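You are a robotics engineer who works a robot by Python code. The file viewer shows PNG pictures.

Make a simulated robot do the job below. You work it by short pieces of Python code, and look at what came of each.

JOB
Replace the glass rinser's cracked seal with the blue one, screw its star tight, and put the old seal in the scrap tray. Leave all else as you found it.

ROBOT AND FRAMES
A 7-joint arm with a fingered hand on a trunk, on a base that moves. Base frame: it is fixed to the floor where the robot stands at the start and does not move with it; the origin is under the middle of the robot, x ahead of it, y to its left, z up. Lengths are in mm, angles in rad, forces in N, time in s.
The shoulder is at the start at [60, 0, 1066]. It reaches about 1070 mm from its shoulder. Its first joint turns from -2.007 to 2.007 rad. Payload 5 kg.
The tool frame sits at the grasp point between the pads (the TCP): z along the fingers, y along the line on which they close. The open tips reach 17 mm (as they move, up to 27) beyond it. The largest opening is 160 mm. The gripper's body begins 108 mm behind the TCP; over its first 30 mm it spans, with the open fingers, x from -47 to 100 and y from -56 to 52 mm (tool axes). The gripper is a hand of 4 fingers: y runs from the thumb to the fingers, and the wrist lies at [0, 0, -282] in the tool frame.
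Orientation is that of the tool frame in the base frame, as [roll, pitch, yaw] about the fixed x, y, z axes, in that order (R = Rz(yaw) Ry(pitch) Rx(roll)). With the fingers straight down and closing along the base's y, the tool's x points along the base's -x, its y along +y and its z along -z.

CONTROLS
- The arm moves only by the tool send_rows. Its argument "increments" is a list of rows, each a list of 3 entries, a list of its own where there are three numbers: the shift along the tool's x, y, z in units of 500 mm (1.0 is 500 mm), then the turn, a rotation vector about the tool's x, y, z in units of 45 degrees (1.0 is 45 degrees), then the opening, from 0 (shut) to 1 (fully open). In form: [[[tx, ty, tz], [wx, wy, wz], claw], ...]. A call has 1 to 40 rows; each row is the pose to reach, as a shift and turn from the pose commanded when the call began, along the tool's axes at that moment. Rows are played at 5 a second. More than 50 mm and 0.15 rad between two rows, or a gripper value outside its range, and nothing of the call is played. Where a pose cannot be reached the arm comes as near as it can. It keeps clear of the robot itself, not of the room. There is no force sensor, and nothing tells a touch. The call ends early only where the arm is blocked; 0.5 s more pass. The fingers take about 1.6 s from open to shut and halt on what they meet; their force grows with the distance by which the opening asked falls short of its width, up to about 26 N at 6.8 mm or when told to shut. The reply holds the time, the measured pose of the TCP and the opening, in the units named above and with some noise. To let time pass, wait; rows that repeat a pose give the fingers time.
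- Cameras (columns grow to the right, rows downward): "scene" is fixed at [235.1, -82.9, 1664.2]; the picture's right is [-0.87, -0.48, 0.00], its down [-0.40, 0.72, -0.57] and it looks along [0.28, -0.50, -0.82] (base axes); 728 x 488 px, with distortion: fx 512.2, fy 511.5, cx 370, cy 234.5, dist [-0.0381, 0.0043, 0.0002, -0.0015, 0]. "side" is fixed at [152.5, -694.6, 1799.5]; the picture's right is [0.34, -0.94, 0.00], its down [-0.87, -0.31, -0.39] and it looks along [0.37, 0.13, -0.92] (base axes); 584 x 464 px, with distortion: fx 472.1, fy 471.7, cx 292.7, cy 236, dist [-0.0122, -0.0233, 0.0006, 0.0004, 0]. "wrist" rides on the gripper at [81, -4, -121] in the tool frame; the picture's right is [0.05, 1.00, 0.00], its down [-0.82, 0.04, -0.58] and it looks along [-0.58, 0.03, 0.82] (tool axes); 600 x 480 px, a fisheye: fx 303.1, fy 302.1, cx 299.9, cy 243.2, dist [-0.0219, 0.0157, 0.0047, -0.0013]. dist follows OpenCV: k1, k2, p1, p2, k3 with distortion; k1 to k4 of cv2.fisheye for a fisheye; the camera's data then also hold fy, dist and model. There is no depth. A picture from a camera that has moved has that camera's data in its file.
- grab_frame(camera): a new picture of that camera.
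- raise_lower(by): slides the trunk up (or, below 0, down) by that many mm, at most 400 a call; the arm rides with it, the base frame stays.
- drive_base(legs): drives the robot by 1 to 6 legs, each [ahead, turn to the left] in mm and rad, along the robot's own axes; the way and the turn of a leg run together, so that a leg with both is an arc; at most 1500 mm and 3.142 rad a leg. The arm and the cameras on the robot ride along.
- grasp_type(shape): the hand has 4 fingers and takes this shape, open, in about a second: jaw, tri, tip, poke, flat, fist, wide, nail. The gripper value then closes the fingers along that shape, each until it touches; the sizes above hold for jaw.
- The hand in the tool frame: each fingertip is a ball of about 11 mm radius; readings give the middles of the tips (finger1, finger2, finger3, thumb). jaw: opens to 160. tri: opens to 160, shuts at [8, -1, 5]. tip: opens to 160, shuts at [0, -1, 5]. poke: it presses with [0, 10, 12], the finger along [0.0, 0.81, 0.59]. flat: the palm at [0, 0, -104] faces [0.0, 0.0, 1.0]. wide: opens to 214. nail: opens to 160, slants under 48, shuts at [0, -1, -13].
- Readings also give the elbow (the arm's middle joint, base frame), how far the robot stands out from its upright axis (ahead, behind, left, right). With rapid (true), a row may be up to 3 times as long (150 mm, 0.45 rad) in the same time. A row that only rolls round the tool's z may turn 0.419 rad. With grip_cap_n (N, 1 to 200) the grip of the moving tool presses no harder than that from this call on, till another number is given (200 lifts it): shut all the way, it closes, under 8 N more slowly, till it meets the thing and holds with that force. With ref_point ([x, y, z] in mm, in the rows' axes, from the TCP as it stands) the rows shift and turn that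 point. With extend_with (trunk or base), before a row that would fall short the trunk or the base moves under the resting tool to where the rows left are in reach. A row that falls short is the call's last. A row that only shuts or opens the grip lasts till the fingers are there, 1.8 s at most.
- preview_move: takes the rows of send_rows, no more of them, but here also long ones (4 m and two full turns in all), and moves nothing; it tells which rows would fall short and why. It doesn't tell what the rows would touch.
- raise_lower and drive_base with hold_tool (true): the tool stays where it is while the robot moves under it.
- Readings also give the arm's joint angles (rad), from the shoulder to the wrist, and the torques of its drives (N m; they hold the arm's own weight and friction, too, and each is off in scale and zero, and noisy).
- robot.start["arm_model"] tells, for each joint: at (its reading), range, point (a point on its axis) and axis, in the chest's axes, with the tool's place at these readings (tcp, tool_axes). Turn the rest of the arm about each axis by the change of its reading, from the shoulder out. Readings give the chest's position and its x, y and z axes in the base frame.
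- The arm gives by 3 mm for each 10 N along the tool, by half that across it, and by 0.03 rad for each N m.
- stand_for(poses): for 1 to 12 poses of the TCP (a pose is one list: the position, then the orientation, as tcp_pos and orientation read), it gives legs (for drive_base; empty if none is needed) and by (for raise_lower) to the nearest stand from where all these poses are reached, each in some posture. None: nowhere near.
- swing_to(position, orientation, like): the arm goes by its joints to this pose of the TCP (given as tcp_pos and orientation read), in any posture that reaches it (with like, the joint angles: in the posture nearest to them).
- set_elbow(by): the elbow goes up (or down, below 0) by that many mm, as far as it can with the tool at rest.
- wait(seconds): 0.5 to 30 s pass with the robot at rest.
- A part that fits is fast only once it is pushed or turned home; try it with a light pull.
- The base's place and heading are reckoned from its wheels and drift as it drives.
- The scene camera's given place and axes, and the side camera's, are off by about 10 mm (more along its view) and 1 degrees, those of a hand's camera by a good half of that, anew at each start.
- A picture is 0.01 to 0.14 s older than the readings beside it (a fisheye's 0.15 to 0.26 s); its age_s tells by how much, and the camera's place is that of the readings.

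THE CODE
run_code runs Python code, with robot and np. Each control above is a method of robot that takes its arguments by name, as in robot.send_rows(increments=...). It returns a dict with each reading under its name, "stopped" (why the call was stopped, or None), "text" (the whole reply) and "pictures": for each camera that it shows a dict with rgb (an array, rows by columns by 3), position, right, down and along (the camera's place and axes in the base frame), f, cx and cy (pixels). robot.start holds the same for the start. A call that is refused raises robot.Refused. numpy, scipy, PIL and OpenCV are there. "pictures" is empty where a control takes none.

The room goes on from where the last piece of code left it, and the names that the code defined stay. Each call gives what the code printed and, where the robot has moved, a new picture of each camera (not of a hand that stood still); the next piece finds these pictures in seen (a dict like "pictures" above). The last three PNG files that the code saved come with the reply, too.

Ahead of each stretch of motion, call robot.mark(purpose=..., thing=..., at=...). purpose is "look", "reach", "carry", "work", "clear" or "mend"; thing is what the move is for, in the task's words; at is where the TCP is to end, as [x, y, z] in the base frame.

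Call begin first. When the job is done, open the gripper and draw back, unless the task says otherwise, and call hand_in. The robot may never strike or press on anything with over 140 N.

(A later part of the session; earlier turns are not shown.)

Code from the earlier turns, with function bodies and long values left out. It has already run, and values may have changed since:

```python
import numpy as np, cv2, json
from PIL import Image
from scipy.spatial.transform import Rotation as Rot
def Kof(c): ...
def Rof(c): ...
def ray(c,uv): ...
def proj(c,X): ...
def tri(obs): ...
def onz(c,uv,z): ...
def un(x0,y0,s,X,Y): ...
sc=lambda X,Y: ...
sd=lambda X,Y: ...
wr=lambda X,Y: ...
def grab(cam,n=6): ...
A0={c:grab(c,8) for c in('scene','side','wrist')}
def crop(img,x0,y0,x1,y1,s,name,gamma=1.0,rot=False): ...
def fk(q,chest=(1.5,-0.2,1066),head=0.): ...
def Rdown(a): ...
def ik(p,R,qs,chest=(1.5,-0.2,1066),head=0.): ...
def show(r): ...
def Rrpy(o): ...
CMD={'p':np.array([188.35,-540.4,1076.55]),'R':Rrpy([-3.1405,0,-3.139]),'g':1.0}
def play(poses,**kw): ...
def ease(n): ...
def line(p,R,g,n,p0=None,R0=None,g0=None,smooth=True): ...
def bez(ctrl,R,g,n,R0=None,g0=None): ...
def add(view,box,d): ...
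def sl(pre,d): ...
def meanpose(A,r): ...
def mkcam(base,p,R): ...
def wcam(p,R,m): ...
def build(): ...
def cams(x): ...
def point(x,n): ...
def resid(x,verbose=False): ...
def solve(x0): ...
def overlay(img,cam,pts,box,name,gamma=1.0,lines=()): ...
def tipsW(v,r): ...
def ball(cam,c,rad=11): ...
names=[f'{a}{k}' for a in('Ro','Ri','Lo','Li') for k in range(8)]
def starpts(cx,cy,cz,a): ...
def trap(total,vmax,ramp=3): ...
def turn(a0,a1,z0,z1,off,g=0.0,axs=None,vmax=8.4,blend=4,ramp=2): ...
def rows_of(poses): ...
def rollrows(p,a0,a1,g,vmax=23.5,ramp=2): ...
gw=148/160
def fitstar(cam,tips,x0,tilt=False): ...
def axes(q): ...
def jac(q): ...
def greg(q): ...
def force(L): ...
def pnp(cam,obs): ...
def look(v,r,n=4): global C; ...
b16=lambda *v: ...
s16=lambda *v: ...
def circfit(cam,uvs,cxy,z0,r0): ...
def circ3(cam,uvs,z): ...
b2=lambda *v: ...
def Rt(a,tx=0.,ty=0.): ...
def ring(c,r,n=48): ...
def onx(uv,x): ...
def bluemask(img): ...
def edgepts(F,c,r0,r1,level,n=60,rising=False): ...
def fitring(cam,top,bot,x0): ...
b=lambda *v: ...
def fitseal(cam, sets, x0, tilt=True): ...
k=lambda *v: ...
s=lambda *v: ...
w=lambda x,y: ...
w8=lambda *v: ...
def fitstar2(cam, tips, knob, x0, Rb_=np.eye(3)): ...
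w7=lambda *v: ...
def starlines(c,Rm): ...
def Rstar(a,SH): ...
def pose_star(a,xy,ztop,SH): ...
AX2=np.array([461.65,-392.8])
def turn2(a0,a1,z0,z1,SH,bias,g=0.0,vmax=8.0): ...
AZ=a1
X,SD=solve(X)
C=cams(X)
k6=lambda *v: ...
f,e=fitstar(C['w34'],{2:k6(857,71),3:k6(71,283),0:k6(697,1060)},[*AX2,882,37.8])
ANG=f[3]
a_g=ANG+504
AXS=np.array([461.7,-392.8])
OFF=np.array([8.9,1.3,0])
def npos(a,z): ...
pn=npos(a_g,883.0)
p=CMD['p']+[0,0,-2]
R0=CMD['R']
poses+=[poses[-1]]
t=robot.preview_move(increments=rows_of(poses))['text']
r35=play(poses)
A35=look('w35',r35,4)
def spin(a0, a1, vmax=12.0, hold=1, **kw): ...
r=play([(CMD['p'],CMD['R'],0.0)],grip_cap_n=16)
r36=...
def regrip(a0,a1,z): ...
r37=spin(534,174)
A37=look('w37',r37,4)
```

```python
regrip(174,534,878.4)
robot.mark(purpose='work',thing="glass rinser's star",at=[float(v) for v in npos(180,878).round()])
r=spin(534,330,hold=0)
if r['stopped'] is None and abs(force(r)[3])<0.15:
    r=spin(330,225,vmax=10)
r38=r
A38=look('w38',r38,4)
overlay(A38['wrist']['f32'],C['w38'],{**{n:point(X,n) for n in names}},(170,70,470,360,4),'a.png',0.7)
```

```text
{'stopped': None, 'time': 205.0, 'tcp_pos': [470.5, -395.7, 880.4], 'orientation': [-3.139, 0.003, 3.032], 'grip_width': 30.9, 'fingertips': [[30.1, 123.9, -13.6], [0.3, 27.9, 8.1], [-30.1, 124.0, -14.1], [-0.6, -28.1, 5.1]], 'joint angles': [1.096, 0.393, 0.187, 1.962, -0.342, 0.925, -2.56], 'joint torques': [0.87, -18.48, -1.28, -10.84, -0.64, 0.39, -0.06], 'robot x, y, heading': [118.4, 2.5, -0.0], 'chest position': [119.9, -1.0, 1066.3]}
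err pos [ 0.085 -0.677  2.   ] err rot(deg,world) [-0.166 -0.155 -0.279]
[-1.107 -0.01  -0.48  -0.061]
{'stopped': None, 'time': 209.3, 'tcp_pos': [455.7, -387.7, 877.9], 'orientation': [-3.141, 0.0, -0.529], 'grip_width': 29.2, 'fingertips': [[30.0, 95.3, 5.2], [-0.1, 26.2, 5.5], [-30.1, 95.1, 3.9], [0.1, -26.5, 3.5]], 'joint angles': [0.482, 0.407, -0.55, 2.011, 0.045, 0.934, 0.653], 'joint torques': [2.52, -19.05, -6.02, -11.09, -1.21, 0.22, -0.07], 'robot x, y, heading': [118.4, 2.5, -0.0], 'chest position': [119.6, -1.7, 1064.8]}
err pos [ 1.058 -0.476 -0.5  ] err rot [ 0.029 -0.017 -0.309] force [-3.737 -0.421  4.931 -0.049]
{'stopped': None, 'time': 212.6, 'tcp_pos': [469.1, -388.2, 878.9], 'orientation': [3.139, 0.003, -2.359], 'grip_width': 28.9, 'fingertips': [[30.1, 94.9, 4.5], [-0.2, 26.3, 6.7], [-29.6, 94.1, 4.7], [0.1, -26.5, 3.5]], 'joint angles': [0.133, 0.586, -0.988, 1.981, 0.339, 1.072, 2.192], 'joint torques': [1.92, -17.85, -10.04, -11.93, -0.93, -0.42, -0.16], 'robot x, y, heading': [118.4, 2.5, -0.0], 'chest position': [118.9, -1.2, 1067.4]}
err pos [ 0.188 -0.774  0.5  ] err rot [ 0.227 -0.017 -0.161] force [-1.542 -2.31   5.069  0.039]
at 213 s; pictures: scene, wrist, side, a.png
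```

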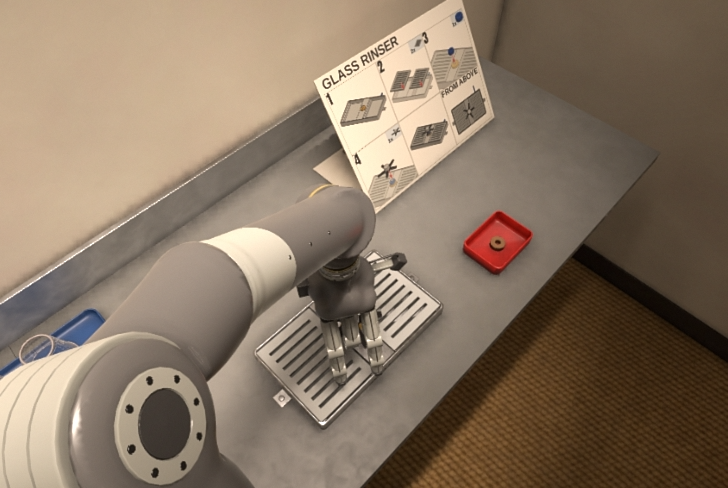

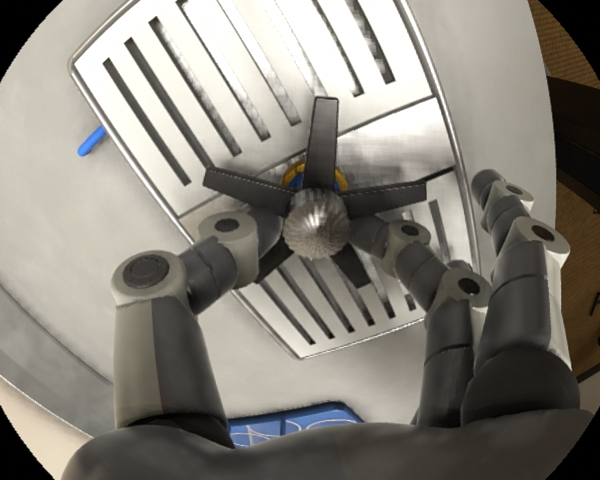

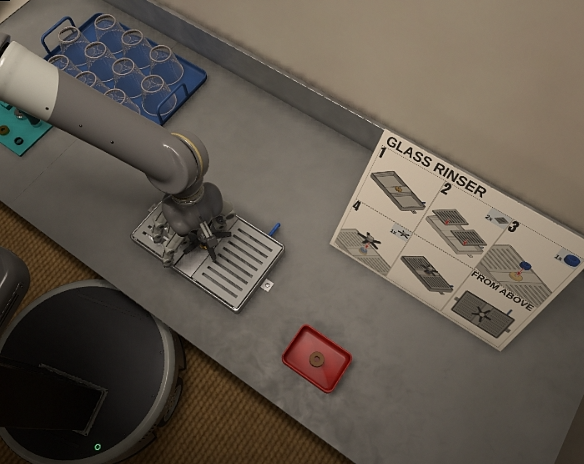

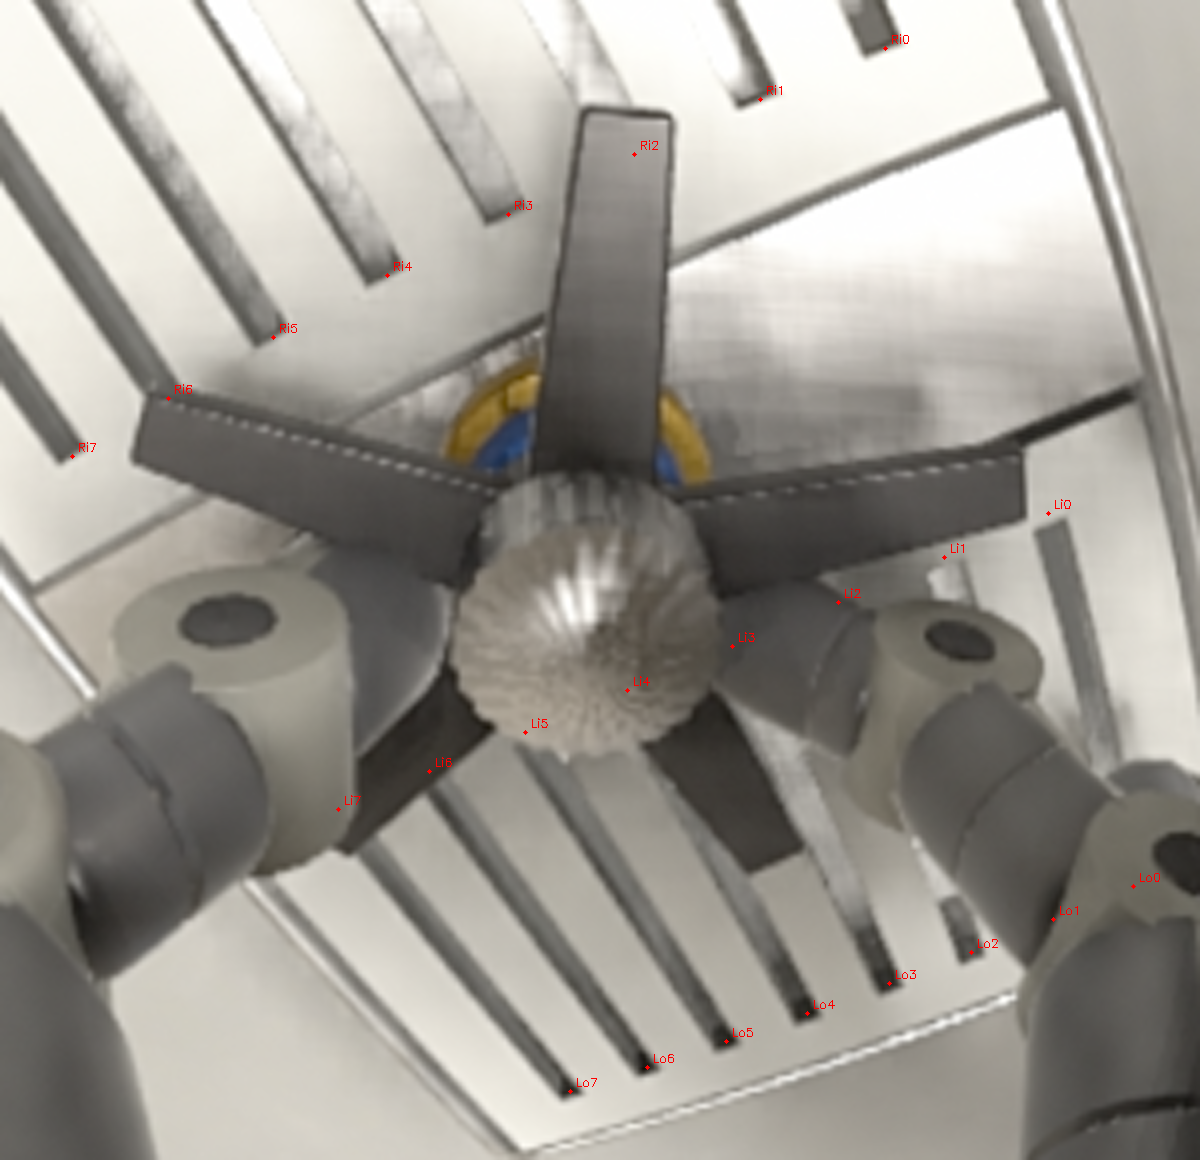

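```python
def step(a0,a1,z,n=3,**kw):
    z0=CMD['p'][2]; poses=[(npos(a0+(a1-a0)*t,z0+(z-z0)*t),Rdown(a0+(a1-a0)*t),0.0) for t in np.arange(1,n+1)/n]
    t=robot.preview_move(increments=rows_of(poses))['text']; assert t.startswith('every'),t
    r=play(poses,**kw); print('a',a1,'force',force(r)); return r
a=225
for a1 in (207,192,180,170):
    r=step(a,a1,877.3,grip_cap_n=200); a=a1
    if r['stopped'] or abs(force(r)[3])>0.3: break
r39=r
A39=look('w39',r39,4)
overlay(A39['wrist']['f32'],C['w39'],{**{n:point(X,n) for n in names}},(170,70,470,360,4),'a.png',0.7)
```

```text
{'stopped': None, 'time': 213.7, 'tcp_pos': [470.9, -390.1, 879.4], 'orientation': [3.141, -0.002, -2.67], 'grip_width': 27.8, 'fingertips': [[30.1, 94.9, 4.5], [0.0, 25.1, 5.6], [-29.6, 94.1, 4.7], [-0.5, -26.3, 3.2]], 'joint angles': [0.079, 0.646, -1.07, 1.976, 0.401, 1.114, 2.431], 'joint torques': [2.15, -17.39, -10.23, -9.55, -1.34, 0.08, -0.11], 'robot x, y, heading': [118.4, 2.5, -0.0], 'chest position': [118.9, -1.0, 1067.4]}
err pos [ 0.68  -0.182  2.1  ] err rot(deg,world) [-0.022  0.118  0.02 ]
a 207 force [-3.554  0.344  3.814 -0.007]
{'stopped': None, 'time': 214.7, 'tcp_pos': [470.7, -392.8, 878.6], 'orientation': [3.137, 0.001, -2.932], 'grip_width': 27.7, 'fingertips': [[30.1, 94.9, 4.5], [0.0, 25.1, 5.6], [-29.6, 94.1, 4.7], [-0.5, -26.3, 3.2]], 'joint angles': [0.052, 0.698, -1.131, 1.965, 0.452, 1.169, 2.621], 'joint torques': [1.65, -16.52, -11.12, -9.47, -0.97, 0.15, 0.06], 'robot x, y, heading': [118.4, 2.5, -0.0], 'chest position': [118.8, -1.3, 1067.3]}
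err pos [ 0.024 -0.579  1.3  ] err rot(deg,world) [ 0.269 -0.001  0.009]
a 192 force [-2.362  0.001  2.511 -0.181]
{'stopped': None, 'time': 215.6, 'tcp_pos': [470.8, -394.8, 877.6], 'orientation': [3.14, -0.004, -3.134], 'grip_width': 27.6, 'fingertips': [[30.1, 94.9, 4.5], [0.0, 25.1, 5.6], [-29.6, 94.1, 4.7], [-0.5, -26.3, 3.2]], 'joint angles': [0.021, 0.756, -1.194, 1.96, 0.496, 1.218, 2.766], 'joint torques': [1.85, -18.19, -11.57, -10.27, -0.42, 0.0, 0.15], 'robot x, y, heading': [118.4, 2.5, -0.0], 'chest position': [118.9, -1.1, 1067.2]}
err pos [ 0.2 -0.7  0.3] err rot(deg,world) [0.09  0.23  0.435]
a 180 force [-0.307 -1.444  3.047 -0.273]
{'stopped': None, 'time': 216.6, 'tcp_pos': [472.1, -393.1, 878.4], 'orientation': [3.137, -0.004, 3.033], 'grip_width': 27.7, 'fingertips': [[30.1, 94.9, 4.5], [0.0, 26.9, 7.0], [-29.6, 94.1, 4.7], [-0.5, -26.3, 3.2]], 'joint angles': [-0.023, 0.852, -1.288, 1.957, 0.564, 1.316, 2.779], 'joint torques': [4.57, -17.95, -15.12, -7.64, -0.08, 0.5, 2.07], 'robot x, y, heading': [118.4, 2.5, 0.001], 'chest position': [119.1, -1.1, 1067.2]}
err pos [1.861 2.526 1.1  ] err rot(deg,world) [0.293 0.19  3.778]
a 170 force [-2.384 -2.464  3.201 -2.189]
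at 217 s; pictures: scene, wrist, side, a.png
```

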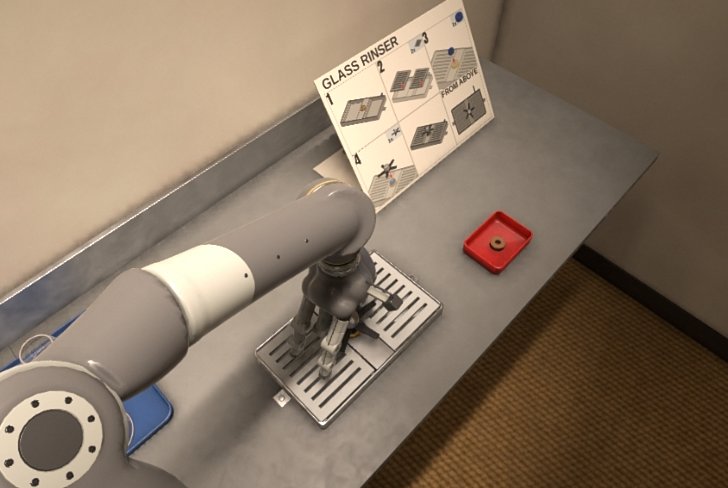

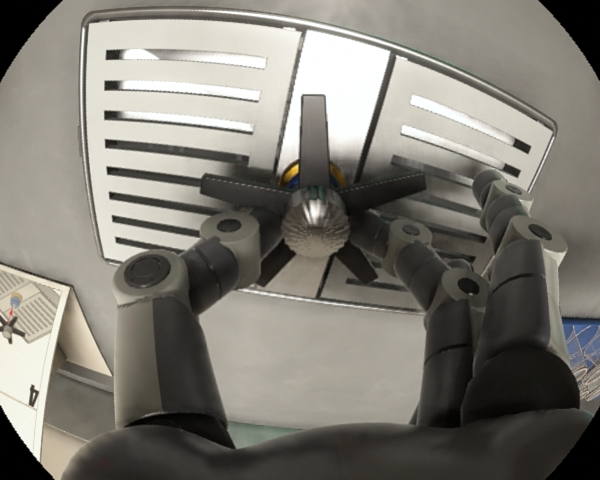

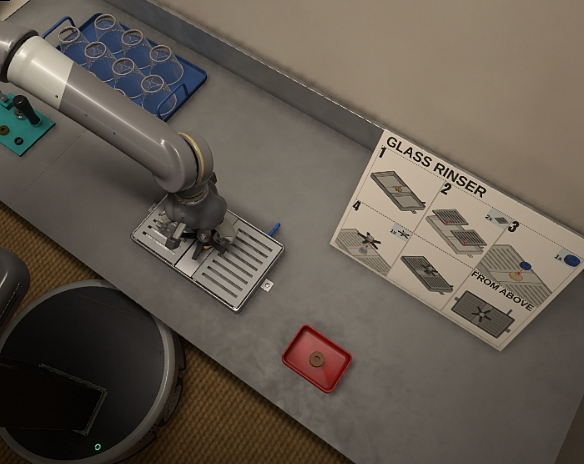

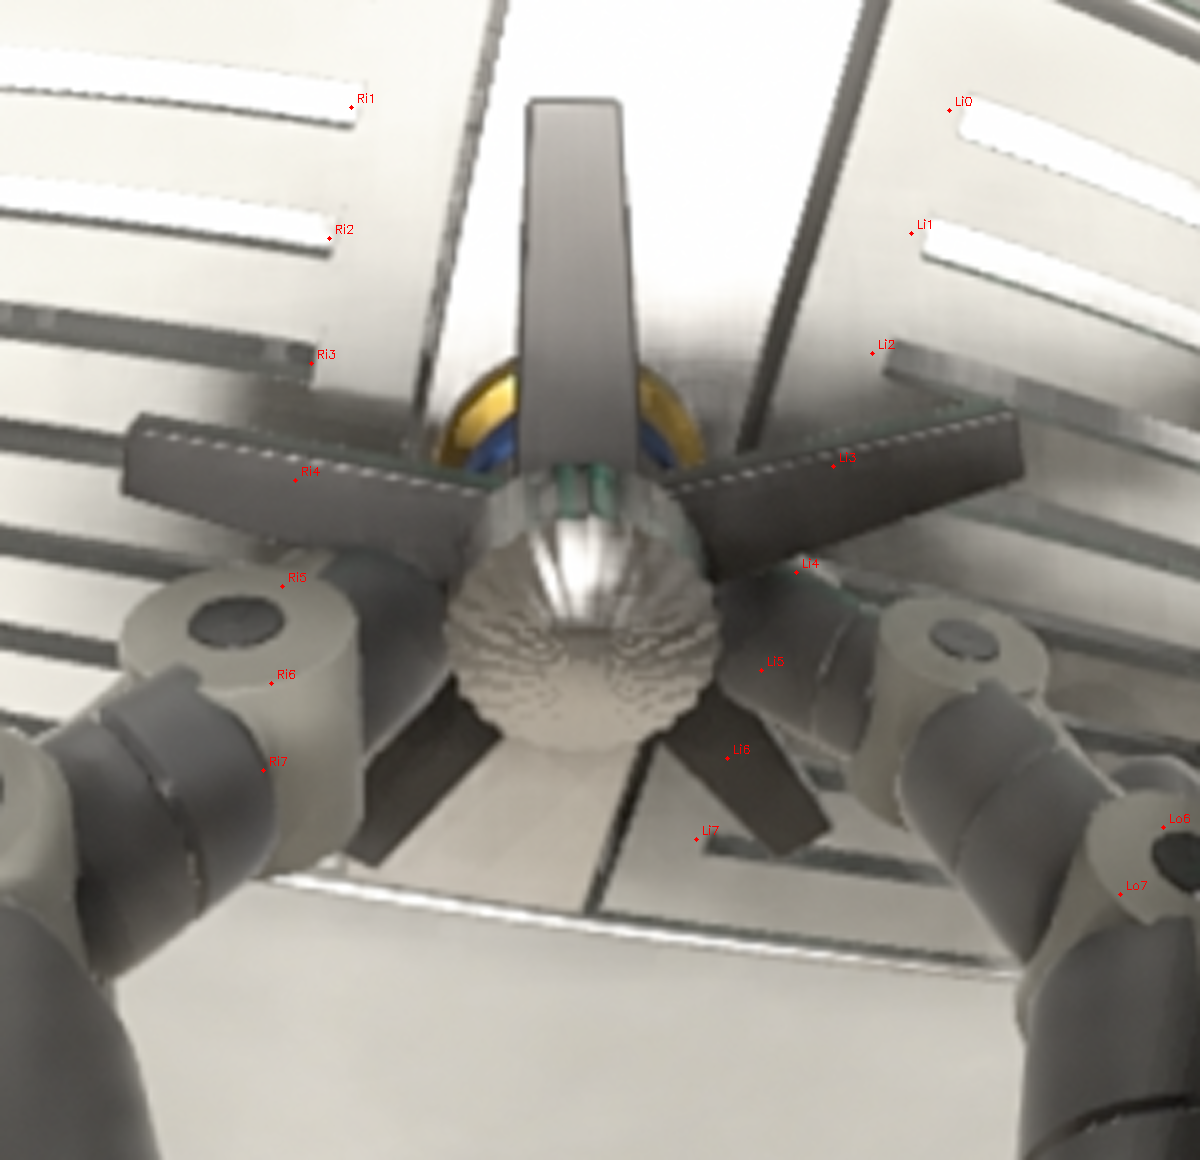

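```python
w7=lambda *v:un(170,70,4,*v)
print(fitstar(C['w39'],{2:w7(575,106),3:w7(126,460),0:w7(805,844),1:w7(1019,445)},[*AXS,877,34],True))
pe=np.array([300,-480,1060.])
robot.mark(purpose='clear',thing="glass rinser's star",at=[300,-480,1060])
p=npos(176,877.6); R=Rdown(176)
poses=[(p,R,0.0),(p,R,62/160)]+[(p+[0,0,z],R,g/160) for z,g in ((6,64),(20,68))]
CP=dict(CMD); CMD.update(p=poses[-1][0],R=R,g=68/160)
more=bez([p+[0,0,130],pe],Rdown(180),1.0,10); CMD.update(CP)
poses+=more[1:]+[more[-1]]
t=robot.preview_move(increments=rows_of(poses))['text']; assert t.startswith('every'),t
r40=play(poses); print(force(r40))
A40=look('w40',r40,6)
crop(np.hstack([A0['side']['f32'][150:400,110:370],A40['side']['f32'][150:400,110:370]]),0,0,520,250,2.5,'a.png',0.8)
uv=proj(C['w40'],[[*AXS,865]])[0].astype(int); crop(A40['wrist']['f32'],uv[0]-50,uv[1]-45,uv[0]+50,uv[1]+45,10,'b.png',0.7)
crop(np.hstack([A0['side']['f32'][205:270,170:240],A40['side']['f32'][205:270,170:240]]),0,0,140,65,9,'c.png',0.7)
```

```text
(array([ 461.618, -392.264,  877.971,   34.113,    0.005,    0.008]), np.float64(0.19720713138242138))
{'stopped': None, 'time': 221.2, 'tcp_pos': [299.2, -481.3, 1059.6], 'orientation': [3.141, 0.002, -3.139], 'grip_width': 159.1, 'fingertips': [[30.1, 124.9, -14.5], [0.1, 91.7, 6.7], [-30.2, 125.2, -15.2], [-0.2, -93.0, 4.3]], 'joint angles': [0.272, 0.574, -1.442, 1.73, 0.093, 1.637, 2.398], 'joint torques': [0.8, -12.96, -9.07, -11.9, -0.51, 0.14, -0.12], 'robot x, y, heading': [118.4, 2.5, -0.0], 'chest position': [118.9, -1.6, 1066.1]}
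err pos [-0.8 -1.3 -0.4] err rot(deg,world) [ 0.034 -0.115  0.149]
[-0.075 -0.337 -0.146 -0.   ]
at 221 s; pictures: scene, wrist, side, a.png, b.png, c.png
```

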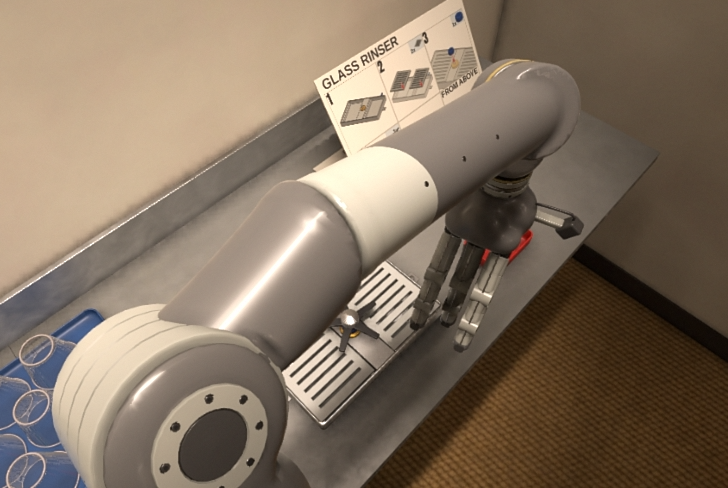

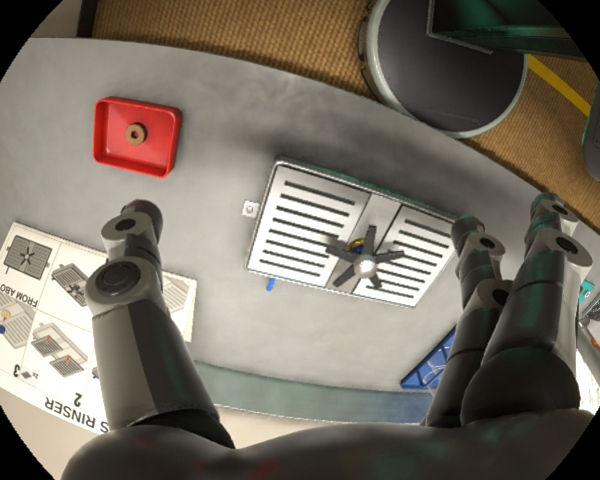

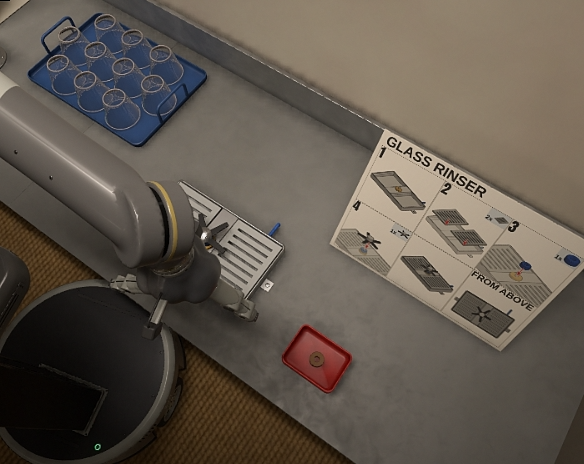

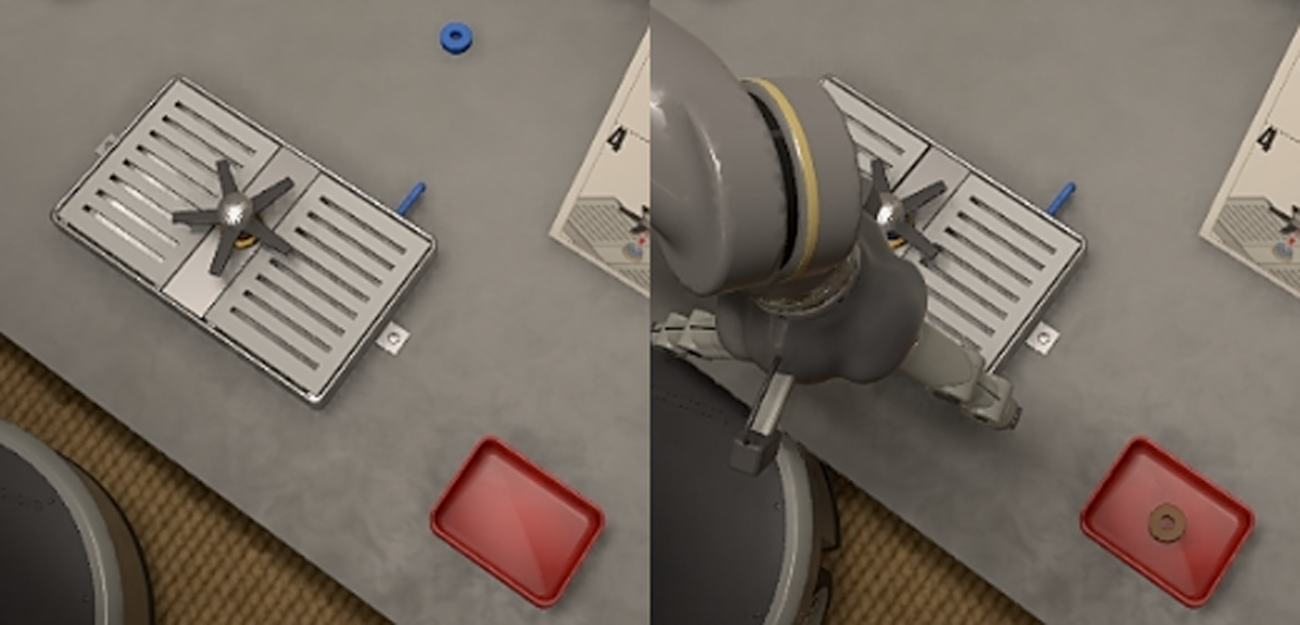

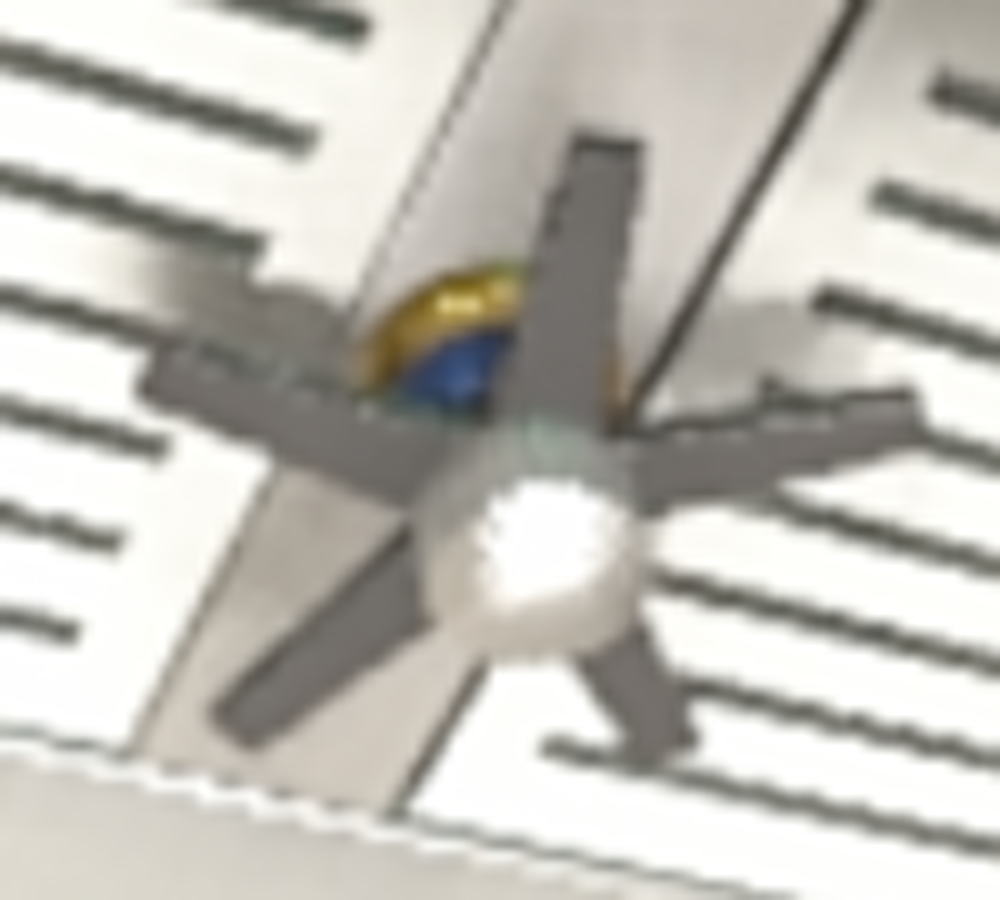

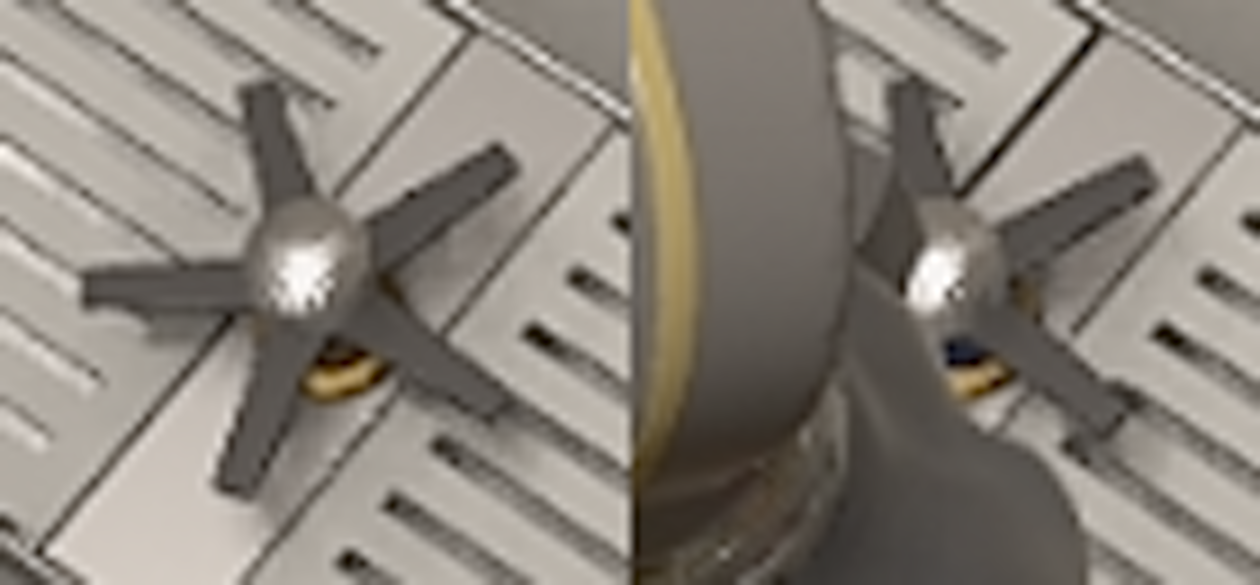

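```python
w=lambda *v:un(uv[0]-50,uv[1]-45,10,*v); s=lambda x,y:un(170,205,9,x-630,y)
t4=tri([(C['w40'],w(233,733)),(C['side'],s(1150,170))]); t0=tri([(C['w40'],w(665,757)),(C['side'],s(903,84))]); print(t4,t0)
print(fitstar(C['w40'],{2:w(607,152),3:w(143,380),4:w(233,733),0:w(665,757),1:w(918,418)},[*AXS,877,34]), 'start',X['star'][:3],np.degrees(X['star'][3]))
d=np.abs(A40['side']['f32']-A0['side']['f32']).max(2)
Image.fromarray(np.clip(d*4,0,255).astype(np.uint8)).resize((1168,928)).save('a.png')
```

```text
(array([ 506.562, -425.92 ,  872.981]), [0.3, 0.3]) (array([ 506.317, -362.485,  876.487]), [0.8, 0.8])
(array([ 462.237, -393.137,  874.189,   34.613]), np.float64(0.33717762099842785)) start [ 461.985 -392.586  876.498] 38.97502456693189
at 221 s; pictures: a.png
```

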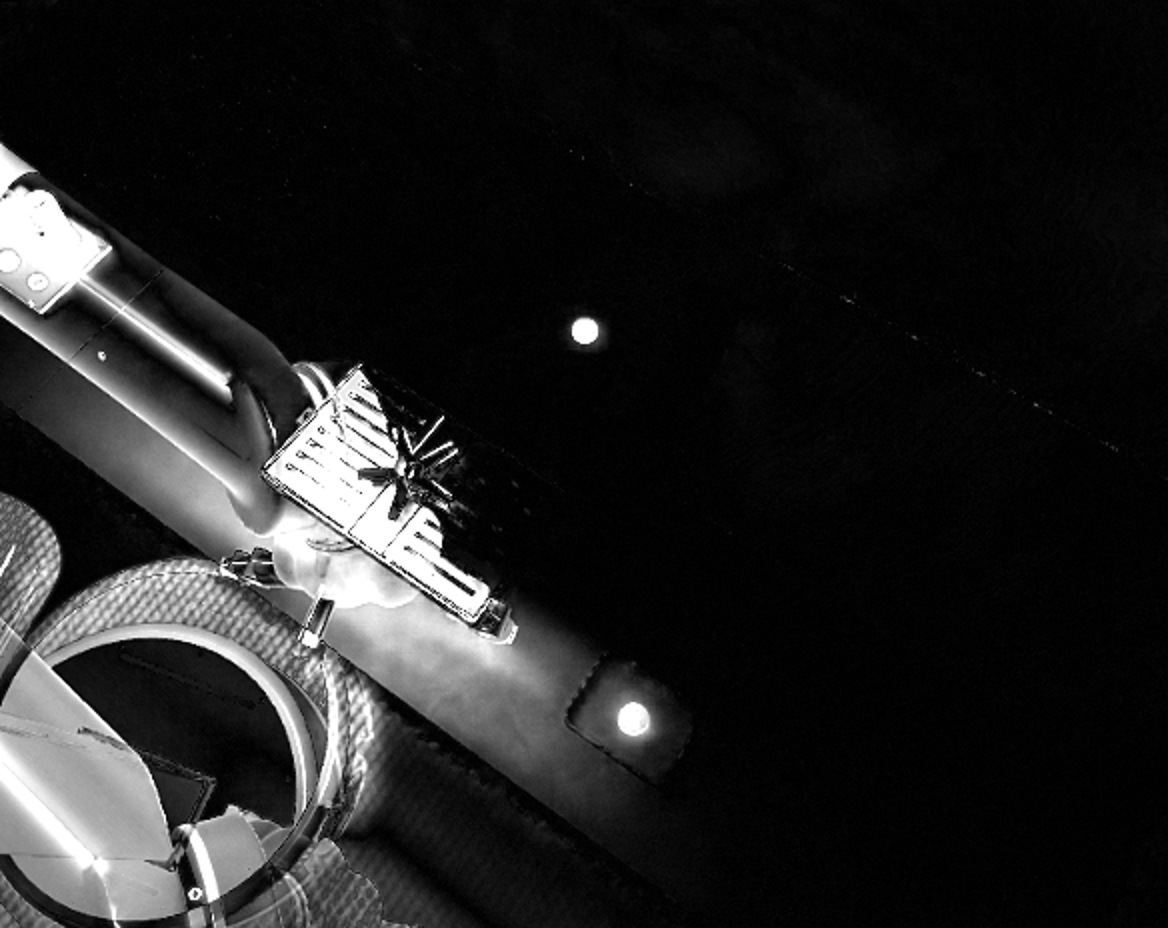

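Request:
hand_in()

```text
Handed in.
```

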